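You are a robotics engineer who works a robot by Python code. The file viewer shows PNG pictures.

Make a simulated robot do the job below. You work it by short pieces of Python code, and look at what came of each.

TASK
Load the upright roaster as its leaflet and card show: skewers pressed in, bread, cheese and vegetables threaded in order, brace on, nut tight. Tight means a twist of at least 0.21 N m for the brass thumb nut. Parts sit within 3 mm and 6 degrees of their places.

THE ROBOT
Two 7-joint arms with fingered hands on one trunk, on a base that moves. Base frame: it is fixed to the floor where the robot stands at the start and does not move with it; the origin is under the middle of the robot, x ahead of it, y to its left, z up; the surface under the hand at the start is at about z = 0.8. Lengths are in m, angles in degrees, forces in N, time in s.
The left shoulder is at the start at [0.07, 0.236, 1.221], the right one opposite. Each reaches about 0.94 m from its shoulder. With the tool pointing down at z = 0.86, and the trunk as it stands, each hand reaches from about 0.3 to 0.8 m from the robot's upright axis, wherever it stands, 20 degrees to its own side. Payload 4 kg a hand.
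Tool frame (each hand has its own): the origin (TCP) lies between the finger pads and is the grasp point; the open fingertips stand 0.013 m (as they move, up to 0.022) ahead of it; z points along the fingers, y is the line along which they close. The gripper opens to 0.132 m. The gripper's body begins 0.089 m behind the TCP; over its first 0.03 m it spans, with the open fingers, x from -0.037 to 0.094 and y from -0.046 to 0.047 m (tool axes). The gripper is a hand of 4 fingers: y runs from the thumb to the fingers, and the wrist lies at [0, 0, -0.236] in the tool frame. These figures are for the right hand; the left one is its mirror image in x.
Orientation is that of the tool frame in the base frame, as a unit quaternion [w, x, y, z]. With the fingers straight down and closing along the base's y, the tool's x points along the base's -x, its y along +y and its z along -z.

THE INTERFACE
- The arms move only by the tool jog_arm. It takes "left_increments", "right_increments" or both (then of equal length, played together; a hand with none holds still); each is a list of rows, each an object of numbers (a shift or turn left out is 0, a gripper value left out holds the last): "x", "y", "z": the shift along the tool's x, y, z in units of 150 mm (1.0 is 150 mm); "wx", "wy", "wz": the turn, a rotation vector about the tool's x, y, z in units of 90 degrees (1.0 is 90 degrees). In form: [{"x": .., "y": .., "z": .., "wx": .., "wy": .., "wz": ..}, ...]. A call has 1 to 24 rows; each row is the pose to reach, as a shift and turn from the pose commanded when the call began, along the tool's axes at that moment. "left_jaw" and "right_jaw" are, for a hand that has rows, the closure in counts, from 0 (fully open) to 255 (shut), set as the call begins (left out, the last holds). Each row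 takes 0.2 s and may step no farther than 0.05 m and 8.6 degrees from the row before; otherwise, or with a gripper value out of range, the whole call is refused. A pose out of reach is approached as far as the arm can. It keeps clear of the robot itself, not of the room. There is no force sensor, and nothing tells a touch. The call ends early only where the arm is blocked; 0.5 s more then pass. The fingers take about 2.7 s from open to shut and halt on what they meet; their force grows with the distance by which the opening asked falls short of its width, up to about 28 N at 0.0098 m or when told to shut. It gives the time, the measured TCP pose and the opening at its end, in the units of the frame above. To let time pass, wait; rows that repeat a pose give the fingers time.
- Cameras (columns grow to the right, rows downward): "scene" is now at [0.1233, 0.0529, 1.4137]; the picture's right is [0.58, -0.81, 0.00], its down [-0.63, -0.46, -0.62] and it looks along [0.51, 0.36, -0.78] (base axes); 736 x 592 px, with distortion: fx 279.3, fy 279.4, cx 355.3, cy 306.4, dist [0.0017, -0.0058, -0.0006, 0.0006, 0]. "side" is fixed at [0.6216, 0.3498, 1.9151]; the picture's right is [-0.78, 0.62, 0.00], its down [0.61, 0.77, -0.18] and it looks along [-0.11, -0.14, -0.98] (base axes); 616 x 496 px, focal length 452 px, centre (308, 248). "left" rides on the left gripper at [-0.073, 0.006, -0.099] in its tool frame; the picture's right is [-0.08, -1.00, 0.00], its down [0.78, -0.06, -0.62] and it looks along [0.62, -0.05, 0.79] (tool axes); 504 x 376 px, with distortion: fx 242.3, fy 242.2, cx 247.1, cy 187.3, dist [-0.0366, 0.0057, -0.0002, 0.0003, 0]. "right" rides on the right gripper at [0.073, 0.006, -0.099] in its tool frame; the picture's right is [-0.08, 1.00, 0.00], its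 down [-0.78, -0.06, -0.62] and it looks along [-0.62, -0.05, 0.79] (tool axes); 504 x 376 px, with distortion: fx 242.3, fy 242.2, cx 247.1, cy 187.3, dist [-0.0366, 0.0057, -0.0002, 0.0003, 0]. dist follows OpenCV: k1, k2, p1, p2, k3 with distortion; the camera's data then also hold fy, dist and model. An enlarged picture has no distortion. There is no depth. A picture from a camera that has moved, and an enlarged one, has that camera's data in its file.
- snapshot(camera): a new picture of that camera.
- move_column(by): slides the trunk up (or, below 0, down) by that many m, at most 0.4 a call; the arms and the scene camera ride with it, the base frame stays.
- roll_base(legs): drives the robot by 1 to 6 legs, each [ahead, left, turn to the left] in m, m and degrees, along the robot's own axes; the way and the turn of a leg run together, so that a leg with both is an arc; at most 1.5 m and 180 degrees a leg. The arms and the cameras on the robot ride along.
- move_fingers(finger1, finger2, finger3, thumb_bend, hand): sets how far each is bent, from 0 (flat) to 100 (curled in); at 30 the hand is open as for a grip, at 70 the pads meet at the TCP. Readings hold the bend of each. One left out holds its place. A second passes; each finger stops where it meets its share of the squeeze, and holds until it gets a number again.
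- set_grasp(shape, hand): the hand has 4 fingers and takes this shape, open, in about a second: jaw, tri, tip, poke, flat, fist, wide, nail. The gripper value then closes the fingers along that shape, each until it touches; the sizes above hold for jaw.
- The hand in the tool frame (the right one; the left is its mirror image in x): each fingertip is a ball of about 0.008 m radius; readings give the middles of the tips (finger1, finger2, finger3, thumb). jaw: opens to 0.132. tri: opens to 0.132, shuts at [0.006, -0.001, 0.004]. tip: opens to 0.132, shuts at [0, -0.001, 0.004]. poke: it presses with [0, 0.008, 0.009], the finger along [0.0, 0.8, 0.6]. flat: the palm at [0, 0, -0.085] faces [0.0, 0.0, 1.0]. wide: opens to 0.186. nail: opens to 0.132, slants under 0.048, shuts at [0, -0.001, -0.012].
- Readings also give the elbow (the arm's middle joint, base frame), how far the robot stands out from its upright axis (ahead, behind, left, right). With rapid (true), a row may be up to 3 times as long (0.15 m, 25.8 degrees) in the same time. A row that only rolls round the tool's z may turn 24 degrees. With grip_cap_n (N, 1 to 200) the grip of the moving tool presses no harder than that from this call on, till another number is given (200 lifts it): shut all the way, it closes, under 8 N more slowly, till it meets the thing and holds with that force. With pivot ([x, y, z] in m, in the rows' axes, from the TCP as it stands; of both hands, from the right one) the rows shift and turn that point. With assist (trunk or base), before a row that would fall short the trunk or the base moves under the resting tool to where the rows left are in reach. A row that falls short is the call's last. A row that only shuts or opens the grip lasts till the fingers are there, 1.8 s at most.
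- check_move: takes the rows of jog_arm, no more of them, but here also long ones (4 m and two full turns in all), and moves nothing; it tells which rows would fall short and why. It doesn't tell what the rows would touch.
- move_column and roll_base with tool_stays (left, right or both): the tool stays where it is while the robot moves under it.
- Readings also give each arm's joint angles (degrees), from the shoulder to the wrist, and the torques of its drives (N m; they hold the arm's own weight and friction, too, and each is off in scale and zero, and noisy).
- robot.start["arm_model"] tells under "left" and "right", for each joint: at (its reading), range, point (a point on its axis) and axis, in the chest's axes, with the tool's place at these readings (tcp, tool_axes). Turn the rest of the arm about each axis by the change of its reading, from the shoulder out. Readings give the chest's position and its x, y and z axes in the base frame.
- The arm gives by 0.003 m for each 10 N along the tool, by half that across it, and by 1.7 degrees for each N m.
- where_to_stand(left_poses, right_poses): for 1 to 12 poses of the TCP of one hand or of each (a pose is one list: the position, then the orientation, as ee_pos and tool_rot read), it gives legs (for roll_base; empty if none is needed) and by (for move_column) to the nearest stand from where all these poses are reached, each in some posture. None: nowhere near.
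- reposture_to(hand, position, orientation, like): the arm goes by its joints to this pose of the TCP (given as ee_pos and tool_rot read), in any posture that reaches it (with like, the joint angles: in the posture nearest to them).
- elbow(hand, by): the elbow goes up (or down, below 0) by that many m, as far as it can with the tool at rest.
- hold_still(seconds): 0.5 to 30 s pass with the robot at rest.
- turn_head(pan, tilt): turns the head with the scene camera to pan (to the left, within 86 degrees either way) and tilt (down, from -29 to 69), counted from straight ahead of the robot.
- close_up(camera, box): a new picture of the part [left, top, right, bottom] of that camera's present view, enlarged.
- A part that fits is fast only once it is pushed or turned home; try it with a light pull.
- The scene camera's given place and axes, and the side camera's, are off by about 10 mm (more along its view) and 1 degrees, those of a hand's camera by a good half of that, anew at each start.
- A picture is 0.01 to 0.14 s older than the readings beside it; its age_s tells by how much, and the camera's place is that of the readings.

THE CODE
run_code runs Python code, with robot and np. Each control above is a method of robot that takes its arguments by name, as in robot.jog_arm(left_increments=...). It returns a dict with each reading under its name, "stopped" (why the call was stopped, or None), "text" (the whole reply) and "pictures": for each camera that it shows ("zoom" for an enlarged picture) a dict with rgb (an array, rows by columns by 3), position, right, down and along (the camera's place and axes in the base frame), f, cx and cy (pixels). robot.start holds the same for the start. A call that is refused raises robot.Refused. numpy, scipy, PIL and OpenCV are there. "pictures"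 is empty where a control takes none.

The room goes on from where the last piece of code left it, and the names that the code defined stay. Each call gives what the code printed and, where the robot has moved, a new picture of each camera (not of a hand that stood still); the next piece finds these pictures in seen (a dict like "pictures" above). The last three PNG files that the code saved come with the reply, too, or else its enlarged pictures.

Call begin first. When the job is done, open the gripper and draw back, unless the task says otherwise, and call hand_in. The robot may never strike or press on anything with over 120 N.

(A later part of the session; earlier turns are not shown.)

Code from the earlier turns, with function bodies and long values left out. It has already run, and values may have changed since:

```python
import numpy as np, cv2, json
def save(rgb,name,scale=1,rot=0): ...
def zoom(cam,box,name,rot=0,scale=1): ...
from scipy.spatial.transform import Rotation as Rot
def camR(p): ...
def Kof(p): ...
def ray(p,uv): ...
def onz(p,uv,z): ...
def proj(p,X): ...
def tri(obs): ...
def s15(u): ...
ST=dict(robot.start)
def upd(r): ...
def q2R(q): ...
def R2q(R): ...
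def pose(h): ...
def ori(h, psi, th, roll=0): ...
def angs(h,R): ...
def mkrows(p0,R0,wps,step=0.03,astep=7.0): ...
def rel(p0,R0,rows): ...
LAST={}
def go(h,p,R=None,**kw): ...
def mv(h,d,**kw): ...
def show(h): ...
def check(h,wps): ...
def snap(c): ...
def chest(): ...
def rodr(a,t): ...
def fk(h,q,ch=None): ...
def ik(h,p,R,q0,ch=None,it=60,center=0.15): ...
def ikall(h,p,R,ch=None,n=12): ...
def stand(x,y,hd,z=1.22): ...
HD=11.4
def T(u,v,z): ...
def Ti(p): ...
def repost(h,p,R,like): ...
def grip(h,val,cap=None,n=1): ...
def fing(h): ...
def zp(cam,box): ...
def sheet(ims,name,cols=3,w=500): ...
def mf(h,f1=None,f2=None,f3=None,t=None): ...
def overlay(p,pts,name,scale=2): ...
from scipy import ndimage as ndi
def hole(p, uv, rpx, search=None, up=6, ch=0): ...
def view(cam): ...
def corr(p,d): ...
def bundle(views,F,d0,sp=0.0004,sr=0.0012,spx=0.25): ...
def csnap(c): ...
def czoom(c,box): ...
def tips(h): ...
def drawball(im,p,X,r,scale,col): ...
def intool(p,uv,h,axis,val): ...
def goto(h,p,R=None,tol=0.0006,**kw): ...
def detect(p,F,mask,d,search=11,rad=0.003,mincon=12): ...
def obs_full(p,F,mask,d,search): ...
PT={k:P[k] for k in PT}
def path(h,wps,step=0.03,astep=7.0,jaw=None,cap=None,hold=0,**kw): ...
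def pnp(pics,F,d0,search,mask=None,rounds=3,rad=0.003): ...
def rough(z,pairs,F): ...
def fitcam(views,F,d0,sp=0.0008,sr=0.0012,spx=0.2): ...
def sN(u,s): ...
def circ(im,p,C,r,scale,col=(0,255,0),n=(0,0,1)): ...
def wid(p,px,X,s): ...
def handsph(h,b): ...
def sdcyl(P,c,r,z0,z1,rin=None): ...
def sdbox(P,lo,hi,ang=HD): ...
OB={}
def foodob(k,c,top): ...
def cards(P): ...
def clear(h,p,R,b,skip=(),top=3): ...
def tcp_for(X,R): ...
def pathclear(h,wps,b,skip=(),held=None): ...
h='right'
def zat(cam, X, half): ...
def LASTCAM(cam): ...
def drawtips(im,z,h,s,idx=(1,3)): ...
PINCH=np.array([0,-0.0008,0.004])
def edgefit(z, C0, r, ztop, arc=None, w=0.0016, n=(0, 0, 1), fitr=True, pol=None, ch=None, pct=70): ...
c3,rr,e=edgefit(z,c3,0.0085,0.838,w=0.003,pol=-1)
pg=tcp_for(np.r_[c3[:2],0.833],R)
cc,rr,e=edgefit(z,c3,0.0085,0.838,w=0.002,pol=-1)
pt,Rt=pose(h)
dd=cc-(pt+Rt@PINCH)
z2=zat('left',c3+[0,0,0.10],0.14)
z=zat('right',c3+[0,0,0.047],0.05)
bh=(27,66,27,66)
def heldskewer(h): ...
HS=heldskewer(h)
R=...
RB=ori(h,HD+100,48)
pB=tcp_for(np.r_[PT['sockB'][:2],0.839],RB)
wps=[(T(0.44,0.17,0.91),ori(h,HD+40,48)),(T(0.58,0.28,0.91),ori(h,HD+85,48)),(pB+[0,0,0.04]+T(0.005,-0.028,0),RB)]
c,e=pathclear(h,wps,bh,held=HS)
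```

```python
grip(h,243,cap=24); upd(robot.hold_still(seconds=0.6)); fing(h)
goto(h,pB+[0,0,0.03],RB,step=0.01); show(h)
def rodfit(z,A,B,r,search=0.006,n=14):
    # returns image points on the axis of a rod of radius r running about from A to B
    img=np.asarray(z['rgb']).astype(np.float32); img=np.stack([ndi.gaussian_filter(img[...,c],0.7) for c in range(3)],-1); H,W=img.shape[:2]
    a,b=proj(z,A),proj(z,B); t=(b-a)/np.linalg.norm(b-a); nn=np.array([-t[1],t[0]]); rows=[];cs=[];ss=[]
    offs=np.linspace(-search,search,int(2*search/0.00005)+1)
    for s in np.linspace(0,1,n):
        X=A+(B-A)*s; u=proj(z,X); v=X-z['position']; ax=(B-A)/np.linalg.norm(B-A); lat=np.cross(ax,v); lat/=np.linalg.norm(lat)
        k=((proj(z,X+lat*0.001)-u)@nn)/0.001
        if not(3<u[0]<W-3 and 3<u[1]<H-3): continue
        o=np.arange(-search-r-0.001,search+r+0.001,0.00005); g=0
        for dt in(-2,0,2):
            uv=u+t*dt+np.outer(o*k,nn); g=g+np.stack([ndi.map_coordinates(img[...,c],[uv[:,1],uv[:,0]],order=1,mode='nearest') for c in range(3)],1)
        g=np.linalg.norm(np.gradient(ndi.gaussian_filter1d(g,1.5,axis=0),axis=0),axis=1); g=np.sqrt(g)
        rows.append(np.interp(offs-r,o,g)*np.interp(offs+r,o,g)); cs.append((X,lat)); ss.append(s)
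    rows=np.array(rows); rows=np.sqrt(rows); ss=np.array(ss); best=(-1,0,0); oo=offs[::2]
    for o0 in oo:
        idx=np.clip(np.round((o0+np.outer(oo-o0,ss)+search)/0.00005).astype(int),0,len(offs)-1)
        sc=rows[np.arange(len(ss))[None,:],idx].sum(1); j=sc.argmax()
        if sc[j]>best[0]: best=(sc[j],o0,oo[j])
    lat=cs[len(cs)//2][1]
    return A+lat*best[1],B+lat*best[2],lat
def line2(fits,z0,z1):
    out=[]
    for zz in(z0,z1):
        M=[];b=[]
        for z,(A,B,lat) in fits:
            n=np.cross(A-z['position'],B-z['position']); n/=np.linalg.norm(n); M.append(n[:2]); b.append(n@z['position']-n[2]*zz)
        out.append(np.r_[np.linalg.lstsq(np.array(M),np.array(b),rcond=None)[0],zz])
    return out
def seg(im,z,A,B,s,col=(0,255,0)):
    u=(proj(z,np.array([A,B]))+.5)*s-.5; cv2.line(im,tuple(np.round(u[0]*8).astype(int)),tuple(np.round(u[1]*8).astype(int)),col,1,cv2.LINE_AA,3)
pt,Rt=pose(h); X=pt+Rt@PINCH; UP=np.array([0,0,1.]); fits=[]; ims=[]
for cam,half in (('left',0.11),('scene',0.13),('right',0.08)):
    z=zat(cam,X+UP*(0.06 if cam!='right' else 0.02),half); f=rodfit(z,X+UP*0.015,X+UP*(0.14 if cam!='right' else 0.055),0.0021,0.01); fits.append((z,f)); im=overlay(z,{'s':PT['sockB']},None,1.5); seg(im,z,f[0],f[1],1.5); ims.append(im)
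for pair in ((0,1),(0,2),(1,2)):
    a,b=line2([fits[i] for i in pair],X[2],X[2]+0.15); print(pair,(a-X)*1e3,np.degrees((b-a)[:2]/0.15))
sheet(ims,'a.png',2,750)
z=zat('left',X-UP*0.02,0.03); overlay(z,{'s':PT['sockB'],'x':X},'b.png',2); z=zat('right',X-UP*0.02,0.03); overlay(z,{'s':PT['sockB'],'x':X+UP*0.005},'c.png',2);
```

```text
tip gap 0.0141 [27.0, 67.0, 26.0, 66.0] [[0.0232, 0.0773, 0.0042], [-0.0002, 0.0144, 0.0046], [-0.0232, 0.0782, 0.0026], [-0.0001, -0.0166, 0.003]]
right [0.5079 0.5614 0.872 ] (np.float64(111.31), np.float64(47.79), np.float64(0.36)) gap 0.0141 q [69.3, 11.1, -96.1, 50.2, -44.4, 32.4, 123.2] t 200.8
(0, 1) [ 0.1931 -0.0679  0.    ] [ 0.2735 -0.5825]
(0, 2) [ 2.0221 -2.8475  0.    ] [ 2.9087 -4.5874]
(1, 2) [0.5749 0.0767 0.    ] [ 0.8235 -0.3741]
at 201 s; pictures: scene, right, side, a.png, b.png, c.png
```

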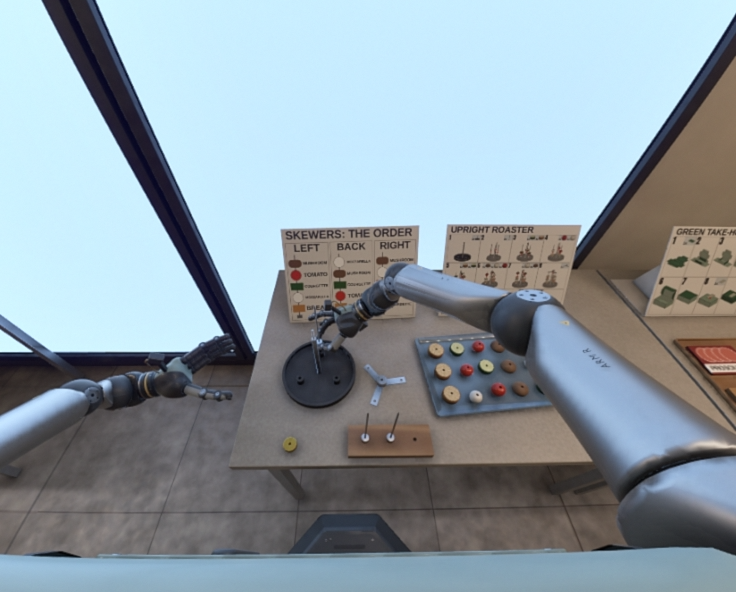

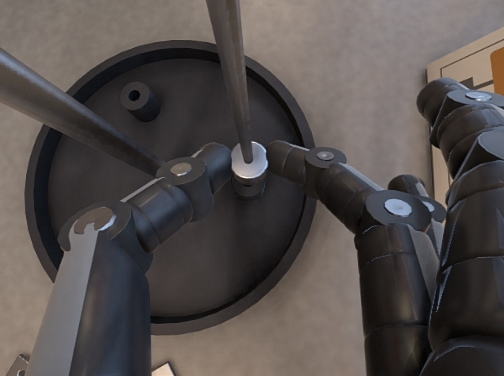

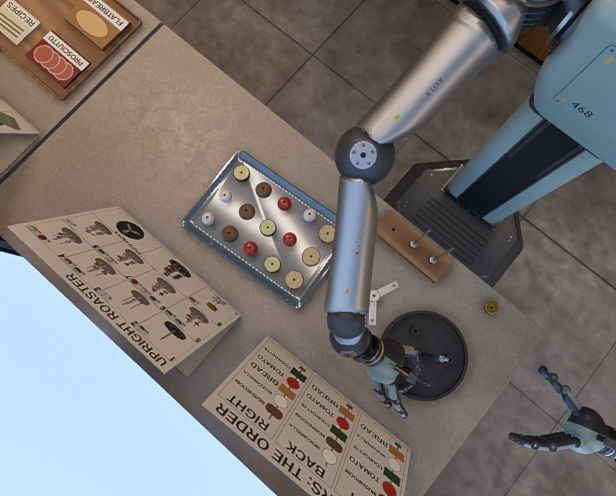

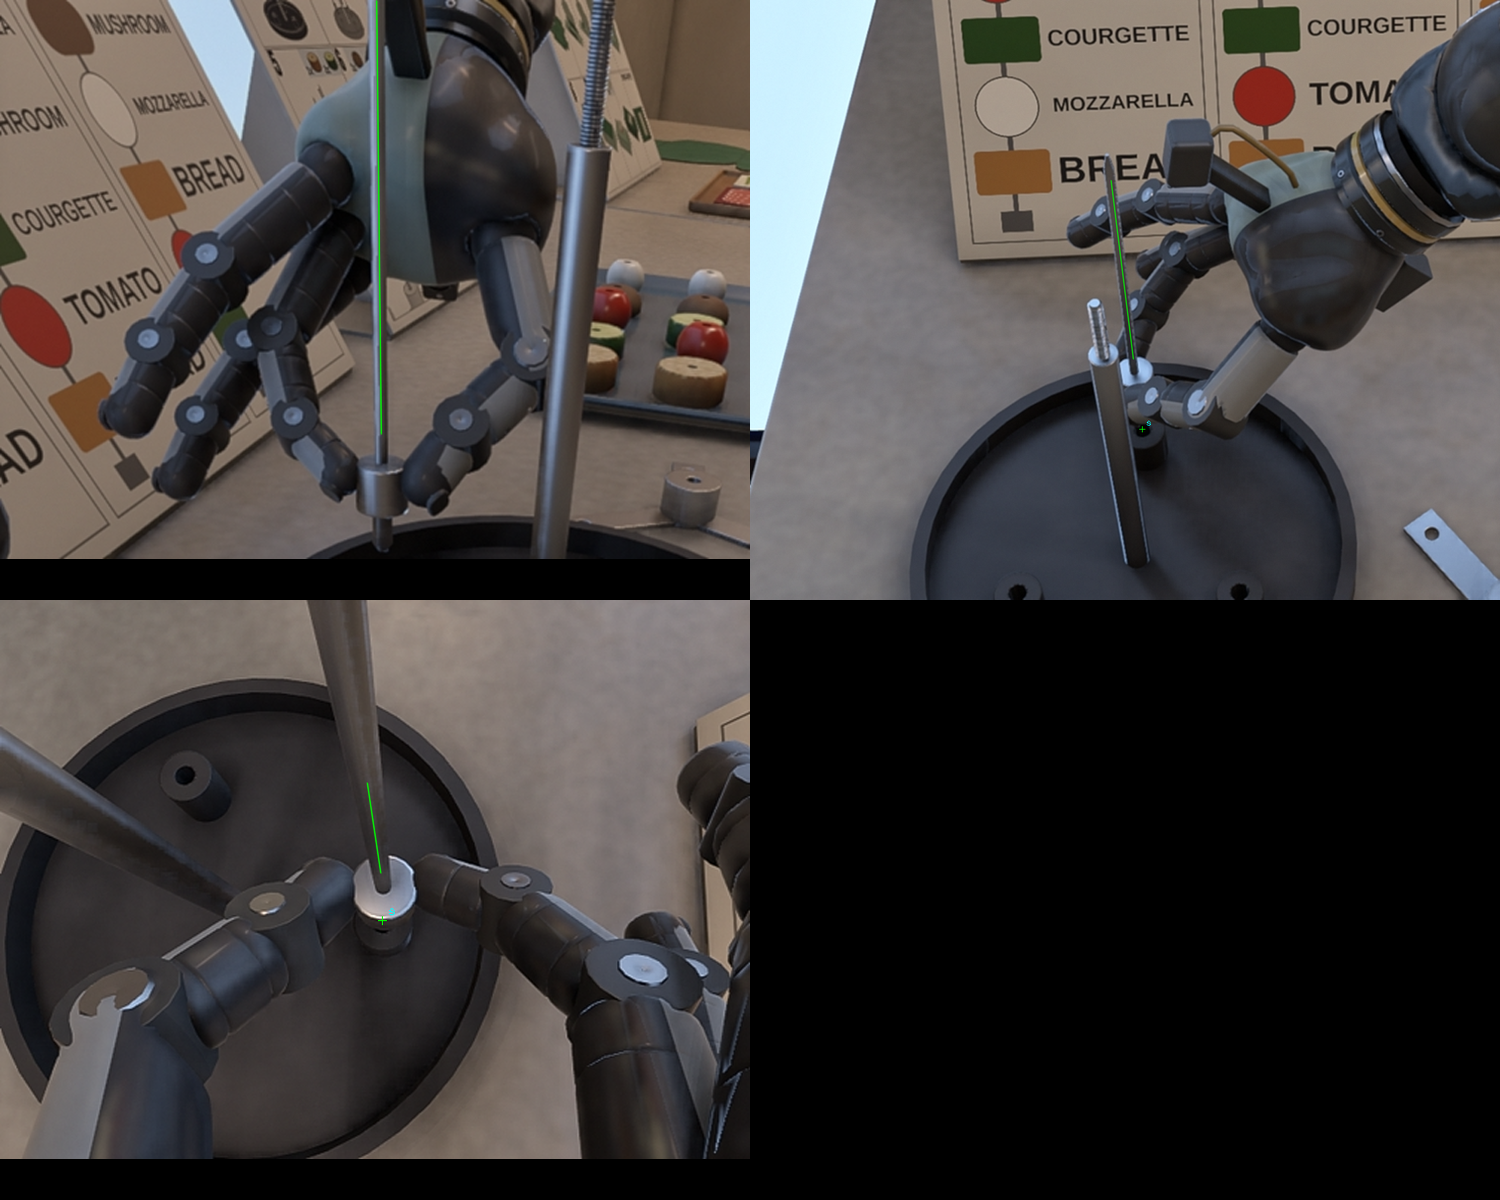

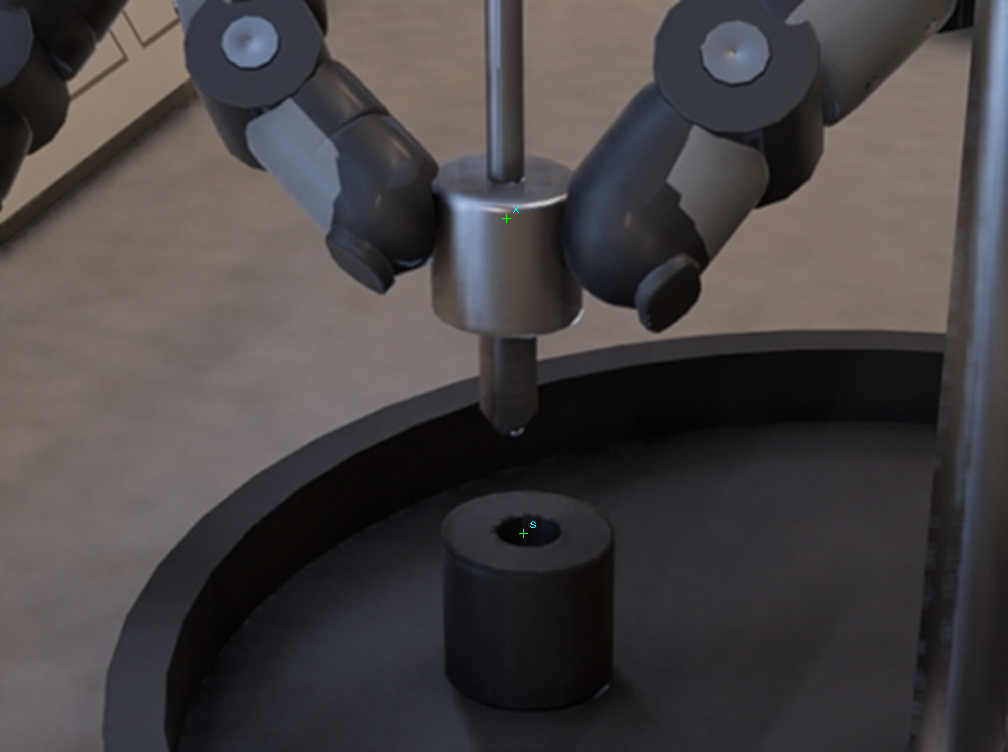

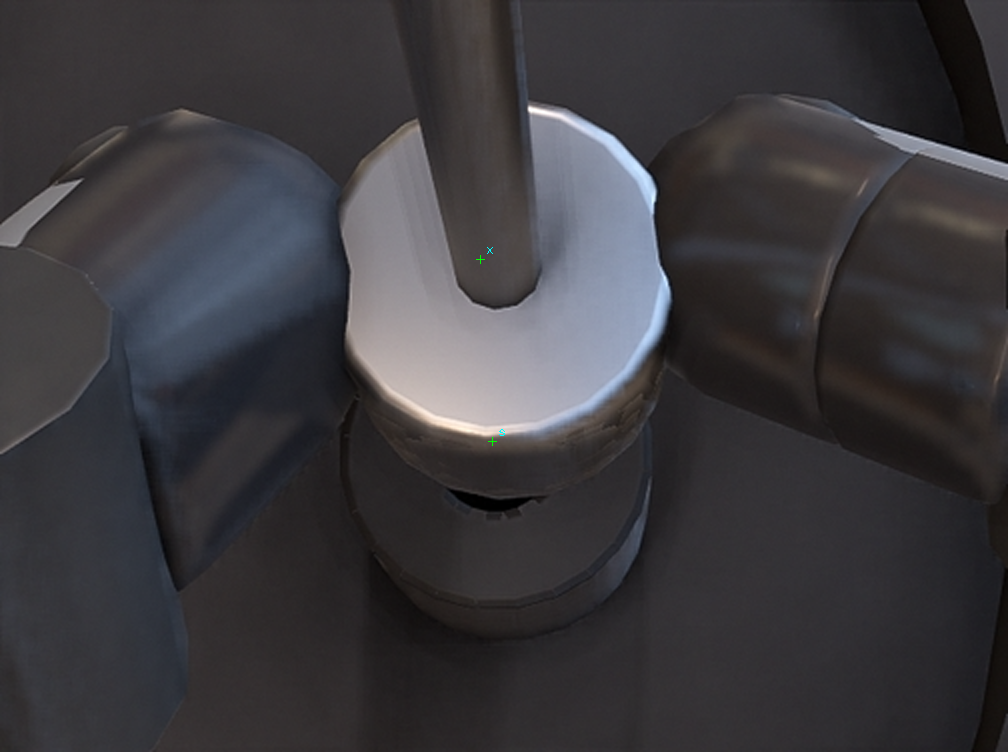

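```python
print((X-PT['sockB'])*1e3)
def nudge(h,d,rv=None,n=1,hold=0,**kw):
    # relative move of the commanded pose, in base axes
    p,R=pose(h); rows=[(p+np.array(d,float)*(i+1)/n,R if rv is None else Rot.from_rotvec(np.radians(rv)*(i+1)/n).as_matrix()@R) for i in range(n)]; rows+=[rows[-1]]*hold
    r=upd(robot.jog_arm(**{h+'_increments':rel(p,R,rows)},**kw)); LAST['r']=r
    bad=[l for l in r['text'].split('\n') if 'short' in l or 'out of reach' in l or 'blocked' in l]
    if bad: print('!!',bad)
    return pose(h)[0]-p
print(nudge(h,[-0.0022,-0.0005,-0.012],n=3)*1e3); upd(robot.hold_still(seconds=0.5))
pt,Rt=pose(h); X=pt+Rt@PINCH; print((X-PT['sockB'])*1e3)
z=zat('left',PT['sockB']+UP*0.012,0.03); overlay(z,{'s':PT['sockB'],'x':X},'a.png',2); z=zat('scene',PT['sockB']+UP*0.012,0.03); overlay(z,{'s':PT['sockB'],'x':X+UP*0.005},'b.png',1.5);z=zat('right',X-UP*0.02,0.03); overlay(z,{'s':PT['sockB'],'x':X+UP*0.005},'c.png',2);
```

```text
[ 1.8575  0.248  40.9447]
[ -2.3  -0.5 -11.3]
[-0.2494  0.0418 29.2437]
at 202 s; pictures: scene, right, side, a.png, b.png, c.png
```

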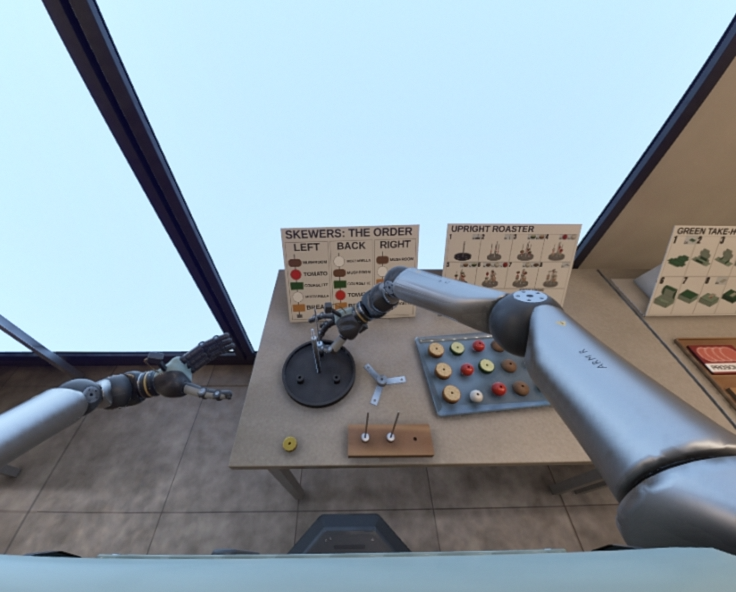

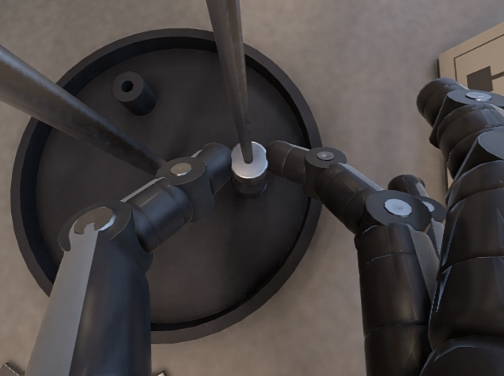

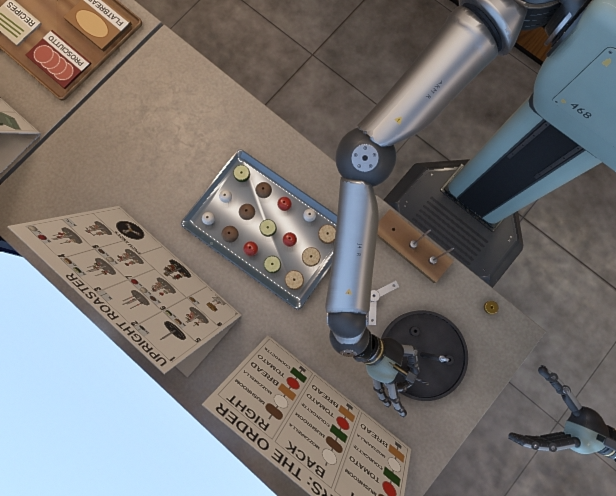

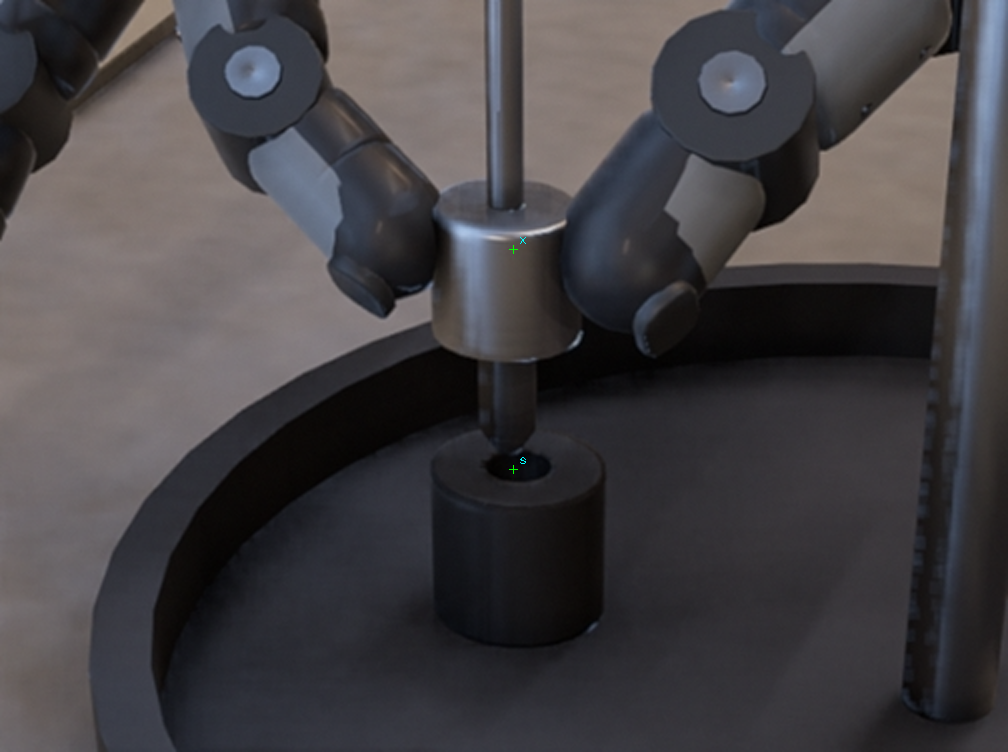

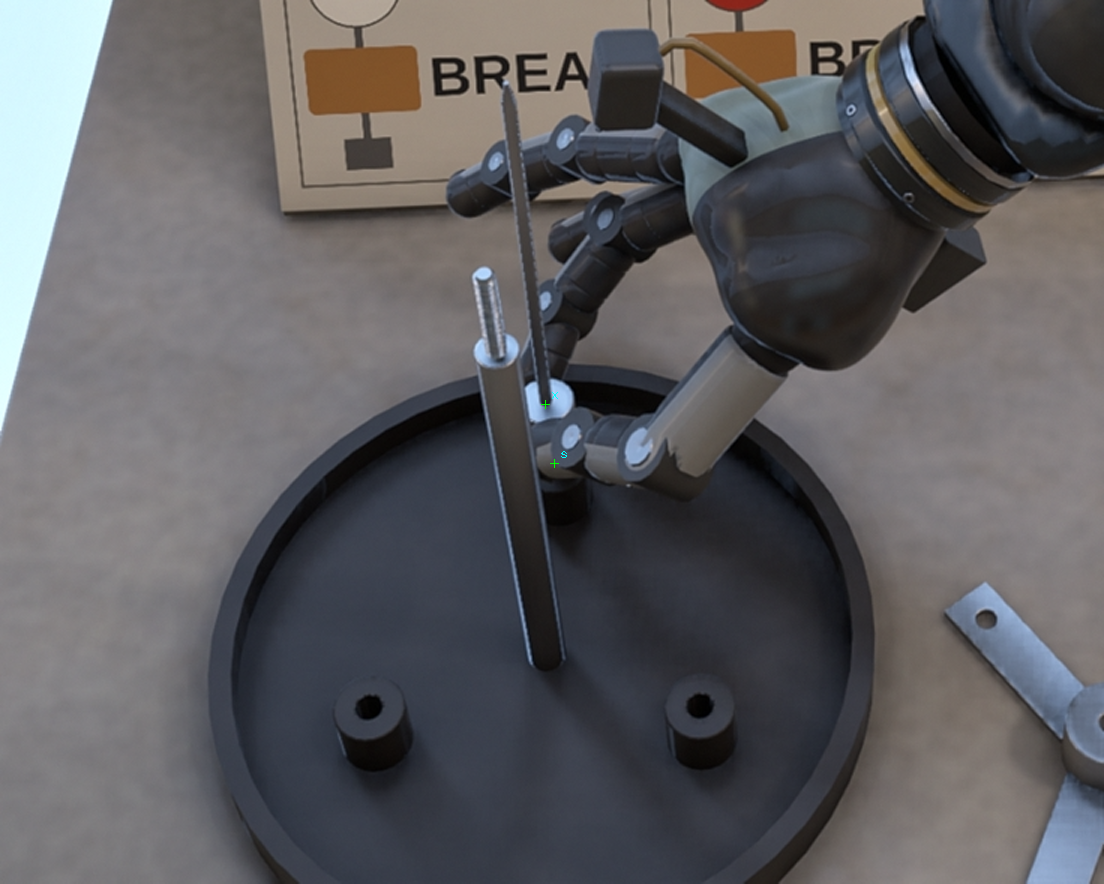

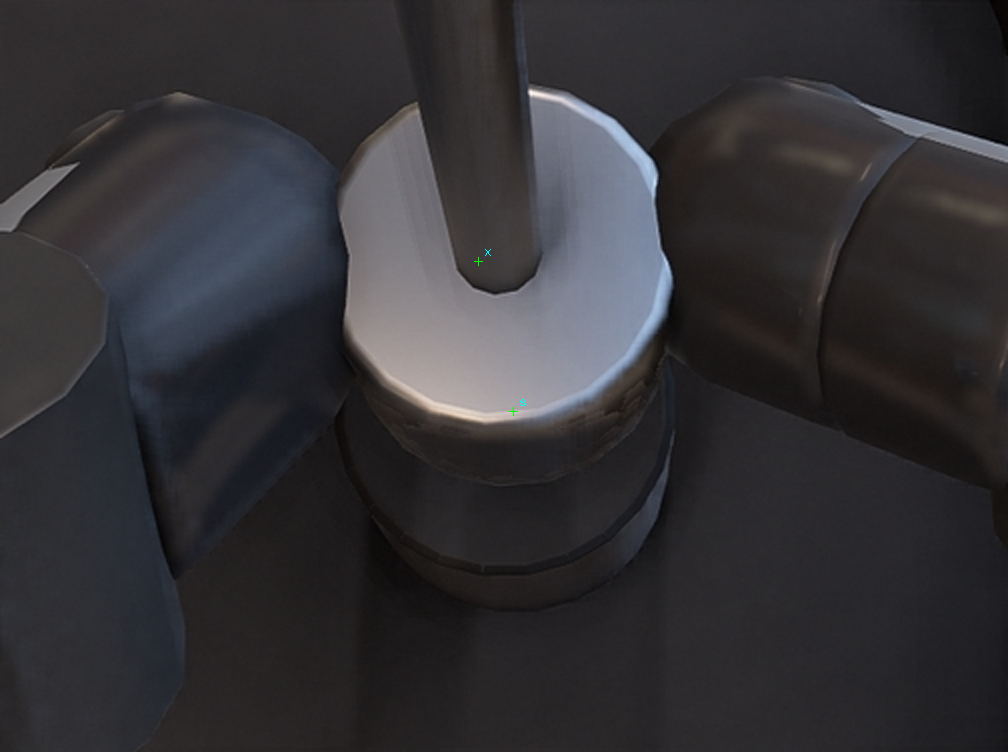

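```python
print(nudge(h,-Rt[:,1]*0.0013,hold=1)*1e3)
ims=[zat('left',PT['sockB']+UP*0.012,0.03)['rgb']]
for dz in (0.005,0.005):
    print(nudge(h,[0,0,-dz],n=3,hold=1)*1e3,ST['right_joint torques']); ims.append(zat('left',PT['sockB']+UP*0.012,0.03)['rgb'])
sheet(ims,'a.png',2,750); fing(h); show(h)
```

```text
[-0.7 -0.2  0.7]
[ 0.   0.  -6.6] [22.45, -1.39, 9.43, 1.59, 0.97, 0.81, 0.25]
[ 0.3  0.9 -5. ] [22.29, -1.9, 8.76, 0.89, 0.88, 0.72, 0.2]
tip gap 0.0141 [27.0, 67.0, 26.0, 66.0] [[0.0232, 0.0773, 0.0042], [-0.0002, 0.0144, 0.0046], [-0.0232, 0.0782, 0.0026], [-0.0001, -0.0166, 0.003]]
right [0.5054 0.5619 0.8494] (np.float64(111.44), np.float64(47.76), np.float64(0.31)) gap 0.0141 q [68.4, 9.8, -99.1, 47.8, -41.3, 34.2, 123.7] t 204.6
at 205 s; pictures: scene, right, side, a.png
```

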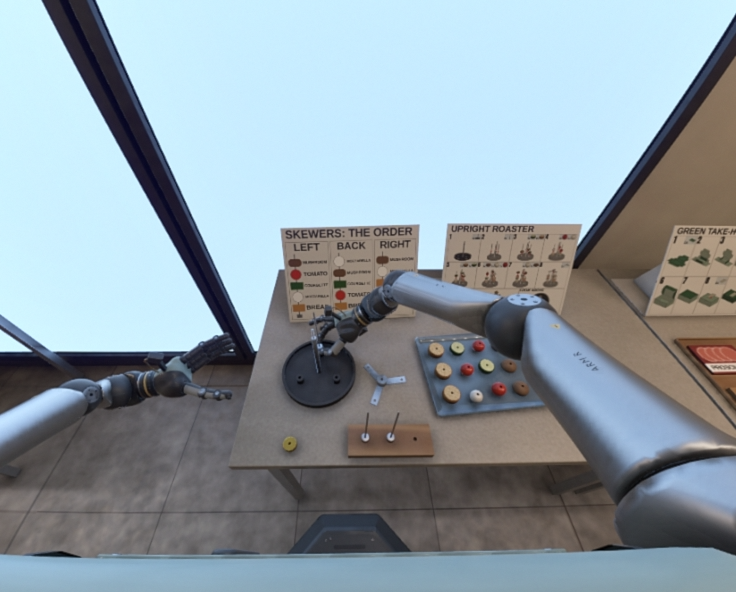

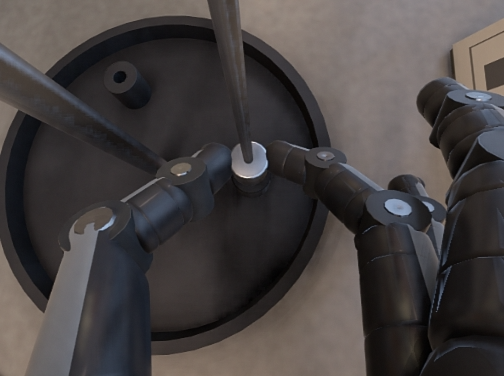

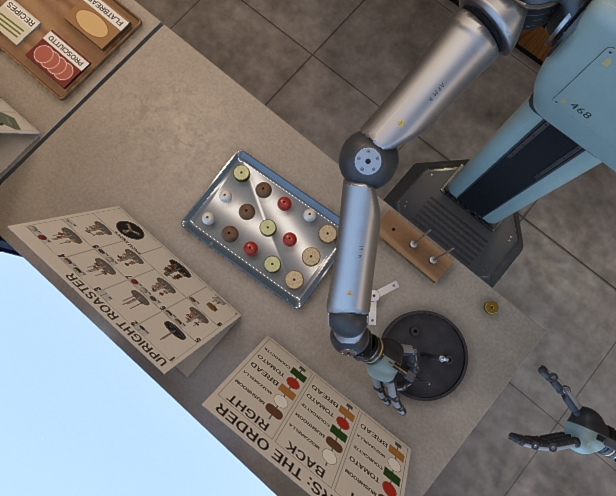

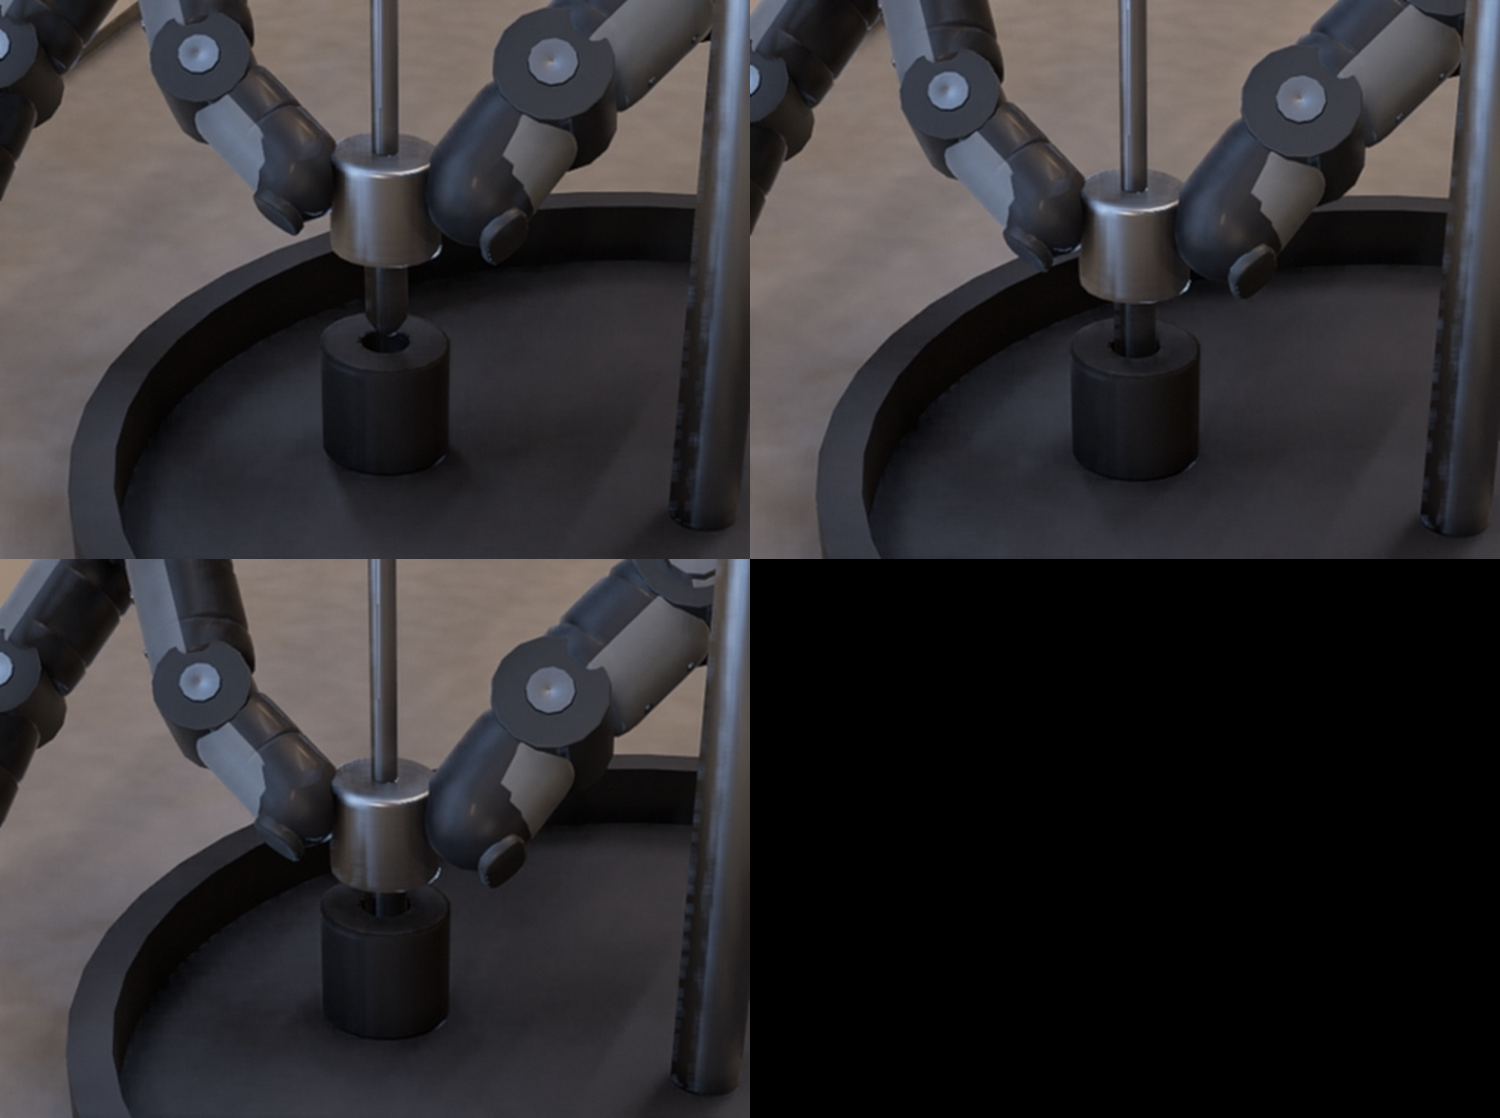

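```python
def tau(h): return np.array(ST[h+'_joint torques'],float)
SIG=np.array([0.6,0.6,0.5,0.4,0.08,0.08,0.08])
def force(h,t0):
    p,R,P,A=fk(h,ST[h+'_joint angles']); J=np.cross(A,p-P); d=tau(h)-t0
    return -np.linalg.lstsq(J/SIG[:,None],d/SIG,rcond=None)[0]
t0=tau(h); ims=[]; cum=0
for dz in (0.003,0.003,0.002,0.002):
    nudge(h,[0,0,-dz],n=2,hold=1); cum+=dz; print(round(cum*1e3),pose(h)[0],'F',force(h,t0),ST['right_finger_gap']); ims.append(zat('left',PT['sockB']+UP*0.012,0.03)['rgb'])
sheet(ims,'a.png',2,750); fing(h)
```

```text
3 [0.5044 0.5618 0.8481] F [0.6268 0.2119 0.1131] 0.0141
6 [0.505  0.56   0.8426] F [ 0.12   -0.5245  0.1259] 0.0141
8 [0.5048 0.56   0.8424] F [ 0.429   0.8492 -0.2897] 0.0141
10 [0.5053 0.56   0.8426] F [-0.0852 -0.5475  4.6477] 0.0136
tip gap 0.0136 [27.0, 67.0, 26.0, 66.0] [[0.0232, 0.0773, 0.0042], [-0.0004, 0.0139, 0.0041], [-0.0232, 0.0782, 0.0026], [-0.0002, -0.0149, 0.0026]]
at 208 s; pictures: scene, right, side, a.png
```

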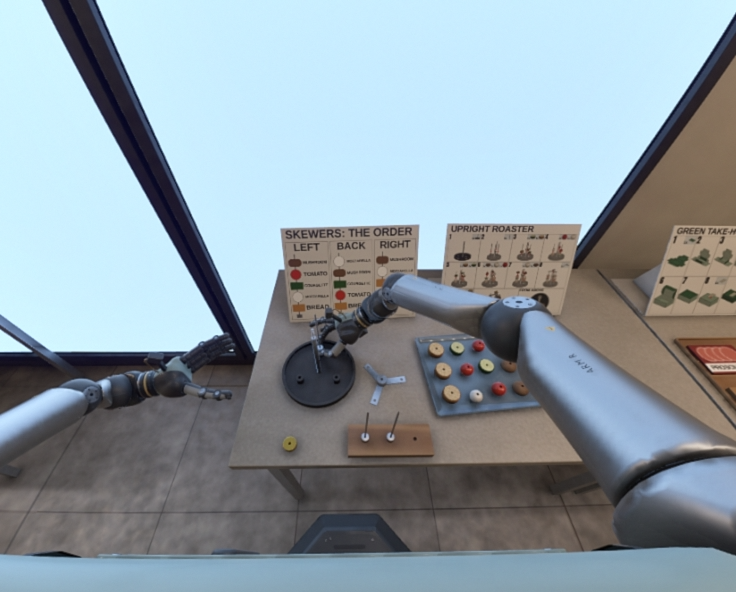

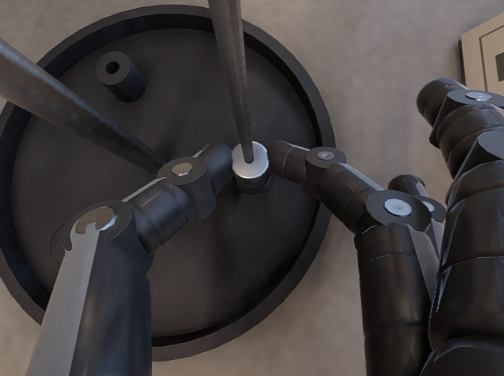

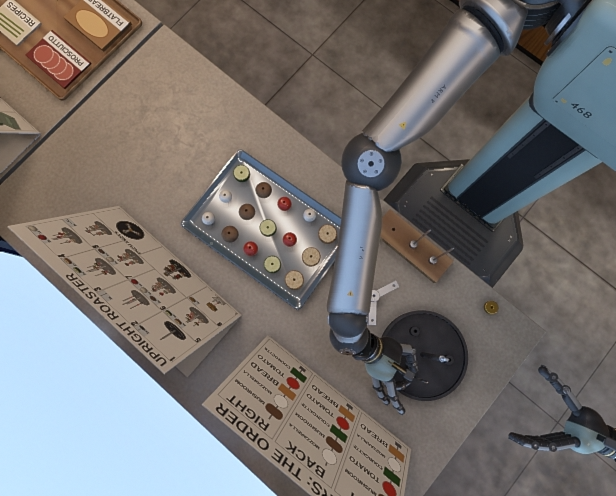

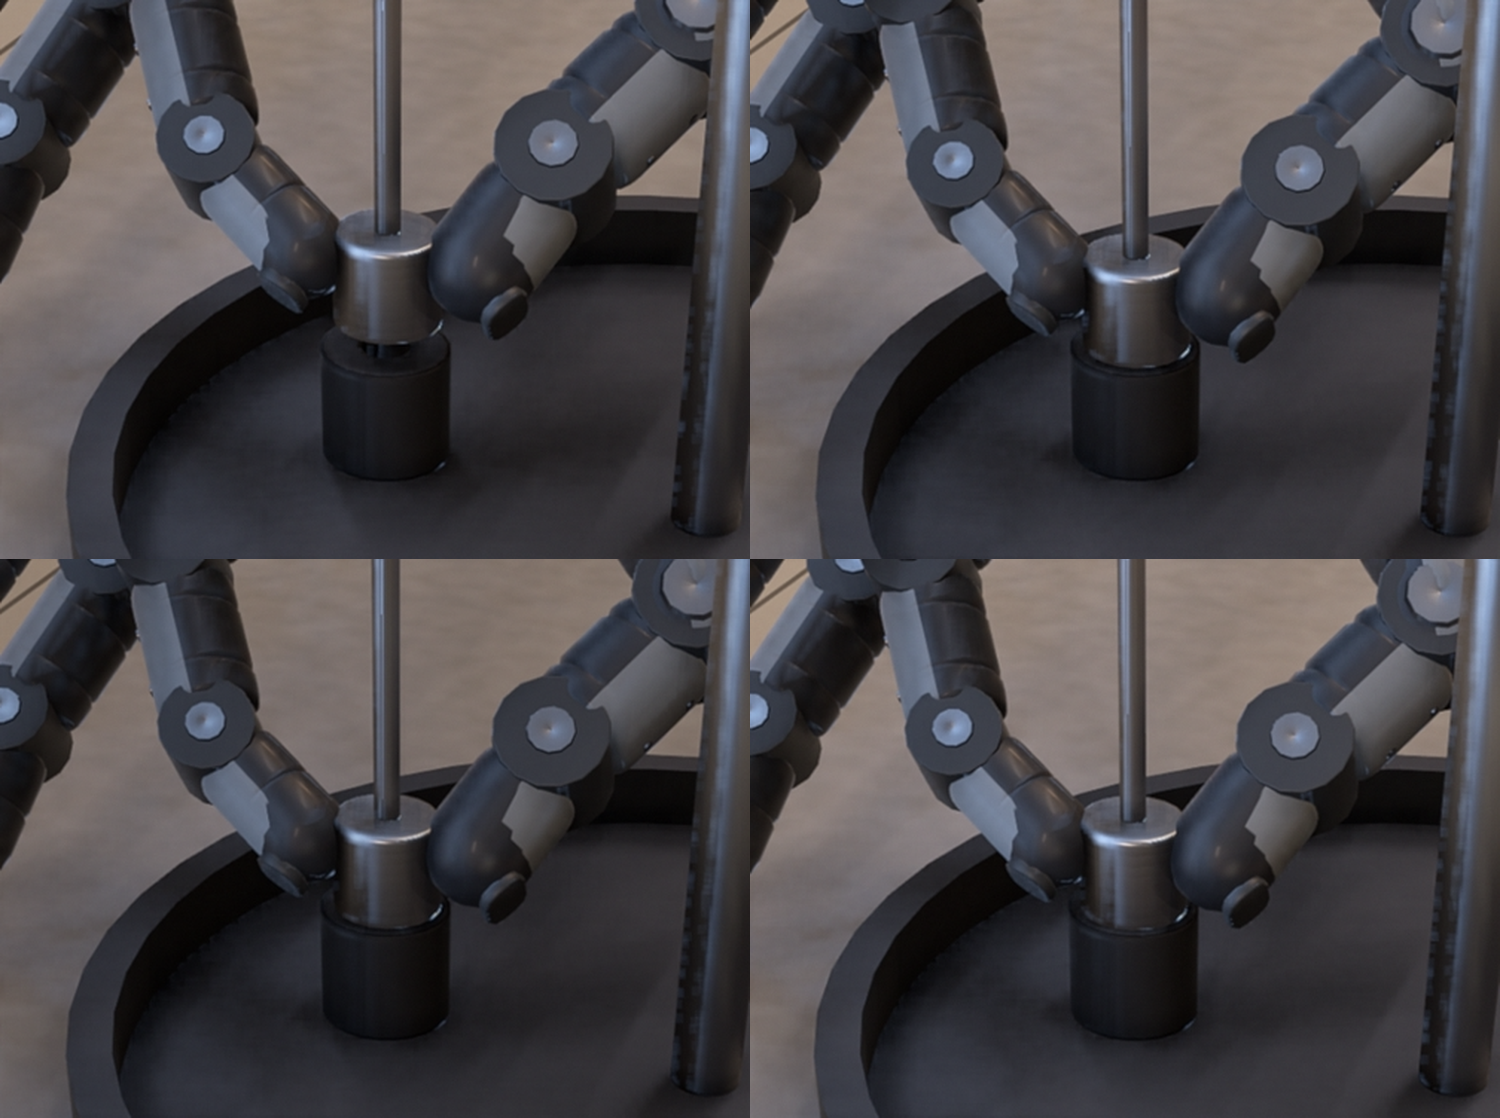

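```python
ims=[]
for i in range(6):
    nudge(h,[0,0,-0.0015],n=1,hold=2); cum+=0.0015; F=force(h,t0); print(round(cum*1e3,1),pose(h)[0],'F',F,ST['right_finger_gap'],ST['right_fingertips'][1],ST['right_fingertips'][3]); ims.append(zat('left',PT['sockB']+UP*0.012,0.03)['rgb'])
    if F[2]>22: break
sheet(ims,'a.png',3,504)
```

```text
11.5 [0.5051 0.5601 0.8424] F [-0.6989  0.6761  4.6773] 0.014 [-0.0004, 0.0139, 0.0041] [-0.0002, -0.0149, 0.0026]
13.0 [0.5051 0.5603 0.8421] F [-1.5711 -2.4971  9.9327] 0.0141 [-0.0004, 0.0139, 0.0041] [-0.0002, -0.0149, 0.0026]
14.5 [0.505  0.5605 0.8408] F [-1.4772 -3.0268 12.1636] 0.0142 [-0.0004, 0.0139, 0.0041] [-0.0002, -0.0149, 0.0026]
16.0 [0.505  0.5606 0.8406] F [-2.2799 -3.9229 15.1074] 0.0141 [-0.0004, 0.0139, 0.0041] [-0.0002, -0.0149, 0.0026]
17.5 [0.505  0.5606 0.8404] F [-2.4431 -4.0139 16.2643] 0.0142 [-0.0004, 0.0139, 0.0041] [-0.0002, -0.0149, 0.0026]
19.0 [0.505  0.5606 0.8403] F [-2.6563 -3.3661 18.491 ] 0.0147 [-0.0004, 0.0139, 0.0041] [-0.0002, -0.0149, 0.0026]
at 212 s; pictures: scene, left, side, a.png
```

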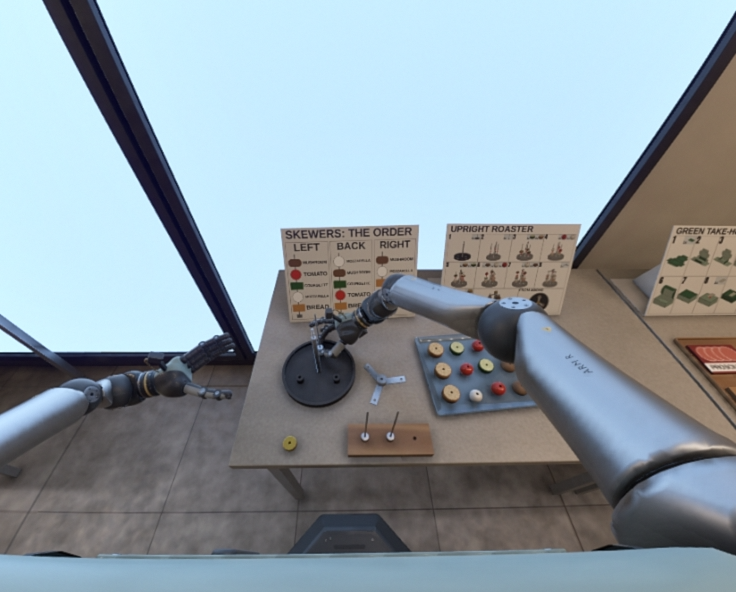

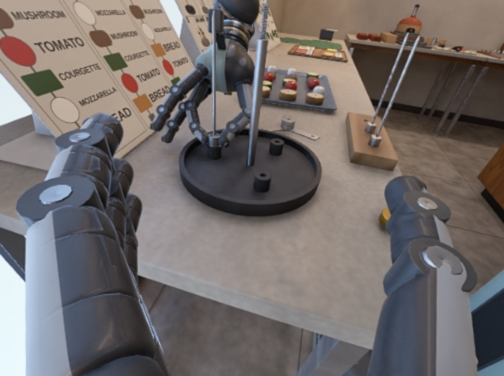

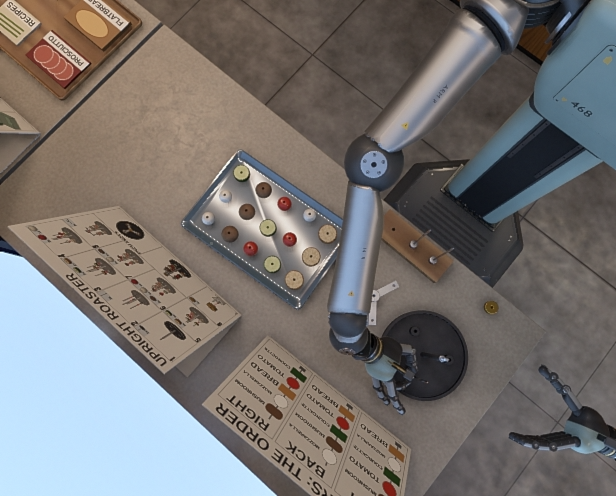

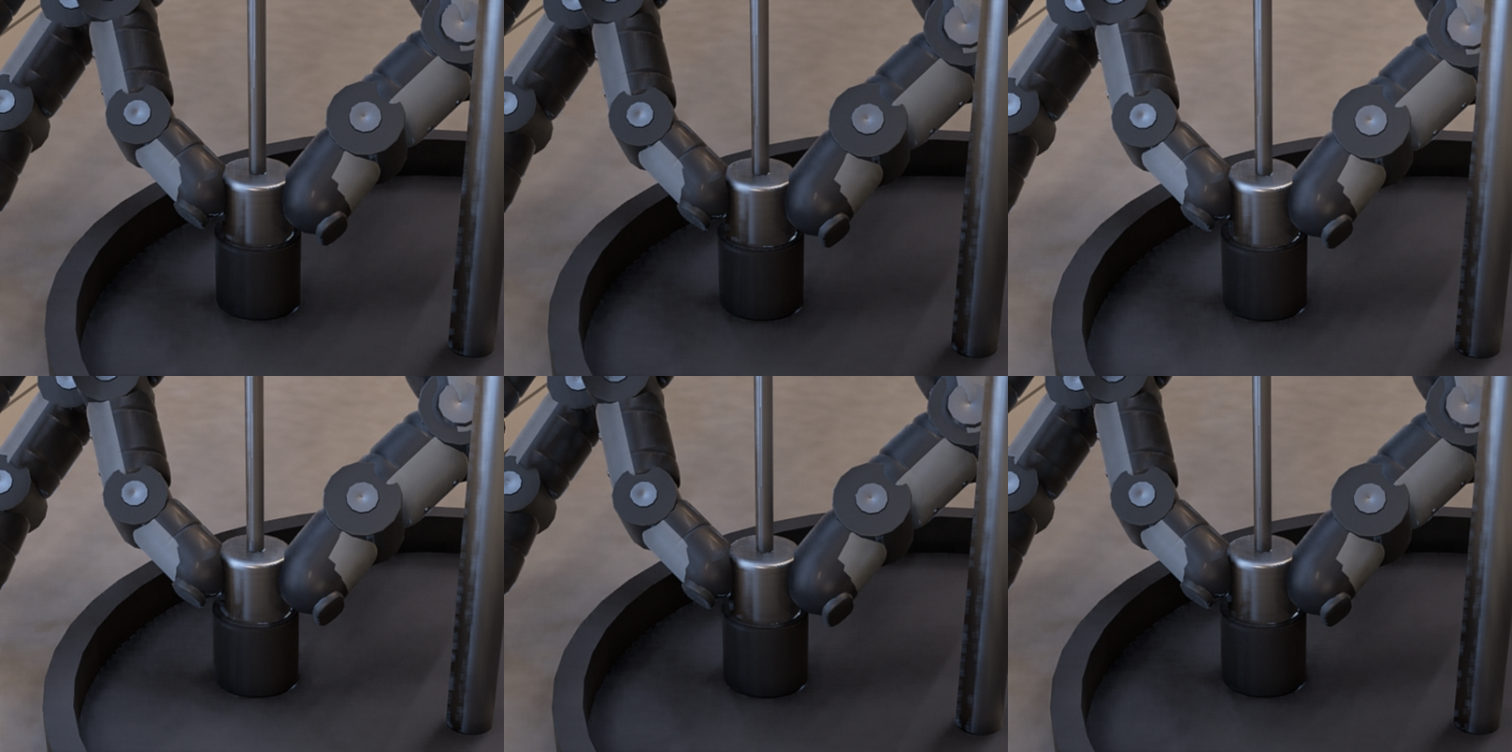

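```python
ims=[]
for dz in (0.006,0.003,0.0015,0.001,0.001,0.001,0.001,0.001):
    nudge(h,[0,0,dz],n=2,hold=1); cum-=dz; F=force(h,t0); print(round(cum*1e3,1),pose(h)[0],'F',F,ST['right_finger_gap']); ims.append(zat('left',PT['sockB']+UP*0.012,0.03)['rgb'])
    if F[2]<-3.5: break
sheet(ims[-6:],'a.png',3,504)
```

```text
13.0 [0.5051 0.5605 0.8408] F [-1.3306 -1.1403  9.0449] 0.0146
10.0 [0.505  0.5603 0.8413] F [0.6902 2.6147 1.5376] 0.0145
8.5 [0.5049 0.5602 0.8413] F [1.6346 1.7728 1.7386] 0.0142
7.5 [0.5044 0.5607 0.8418] F [ 0.1045 -2.0696 -0.9618] 0.0136
6.5 [0.5042 0.5608 0.8418] F [ 1.0277 -1.2774 -4.6932] 0.0137
at 216 s; pictures: scene, left, side, a.png
```

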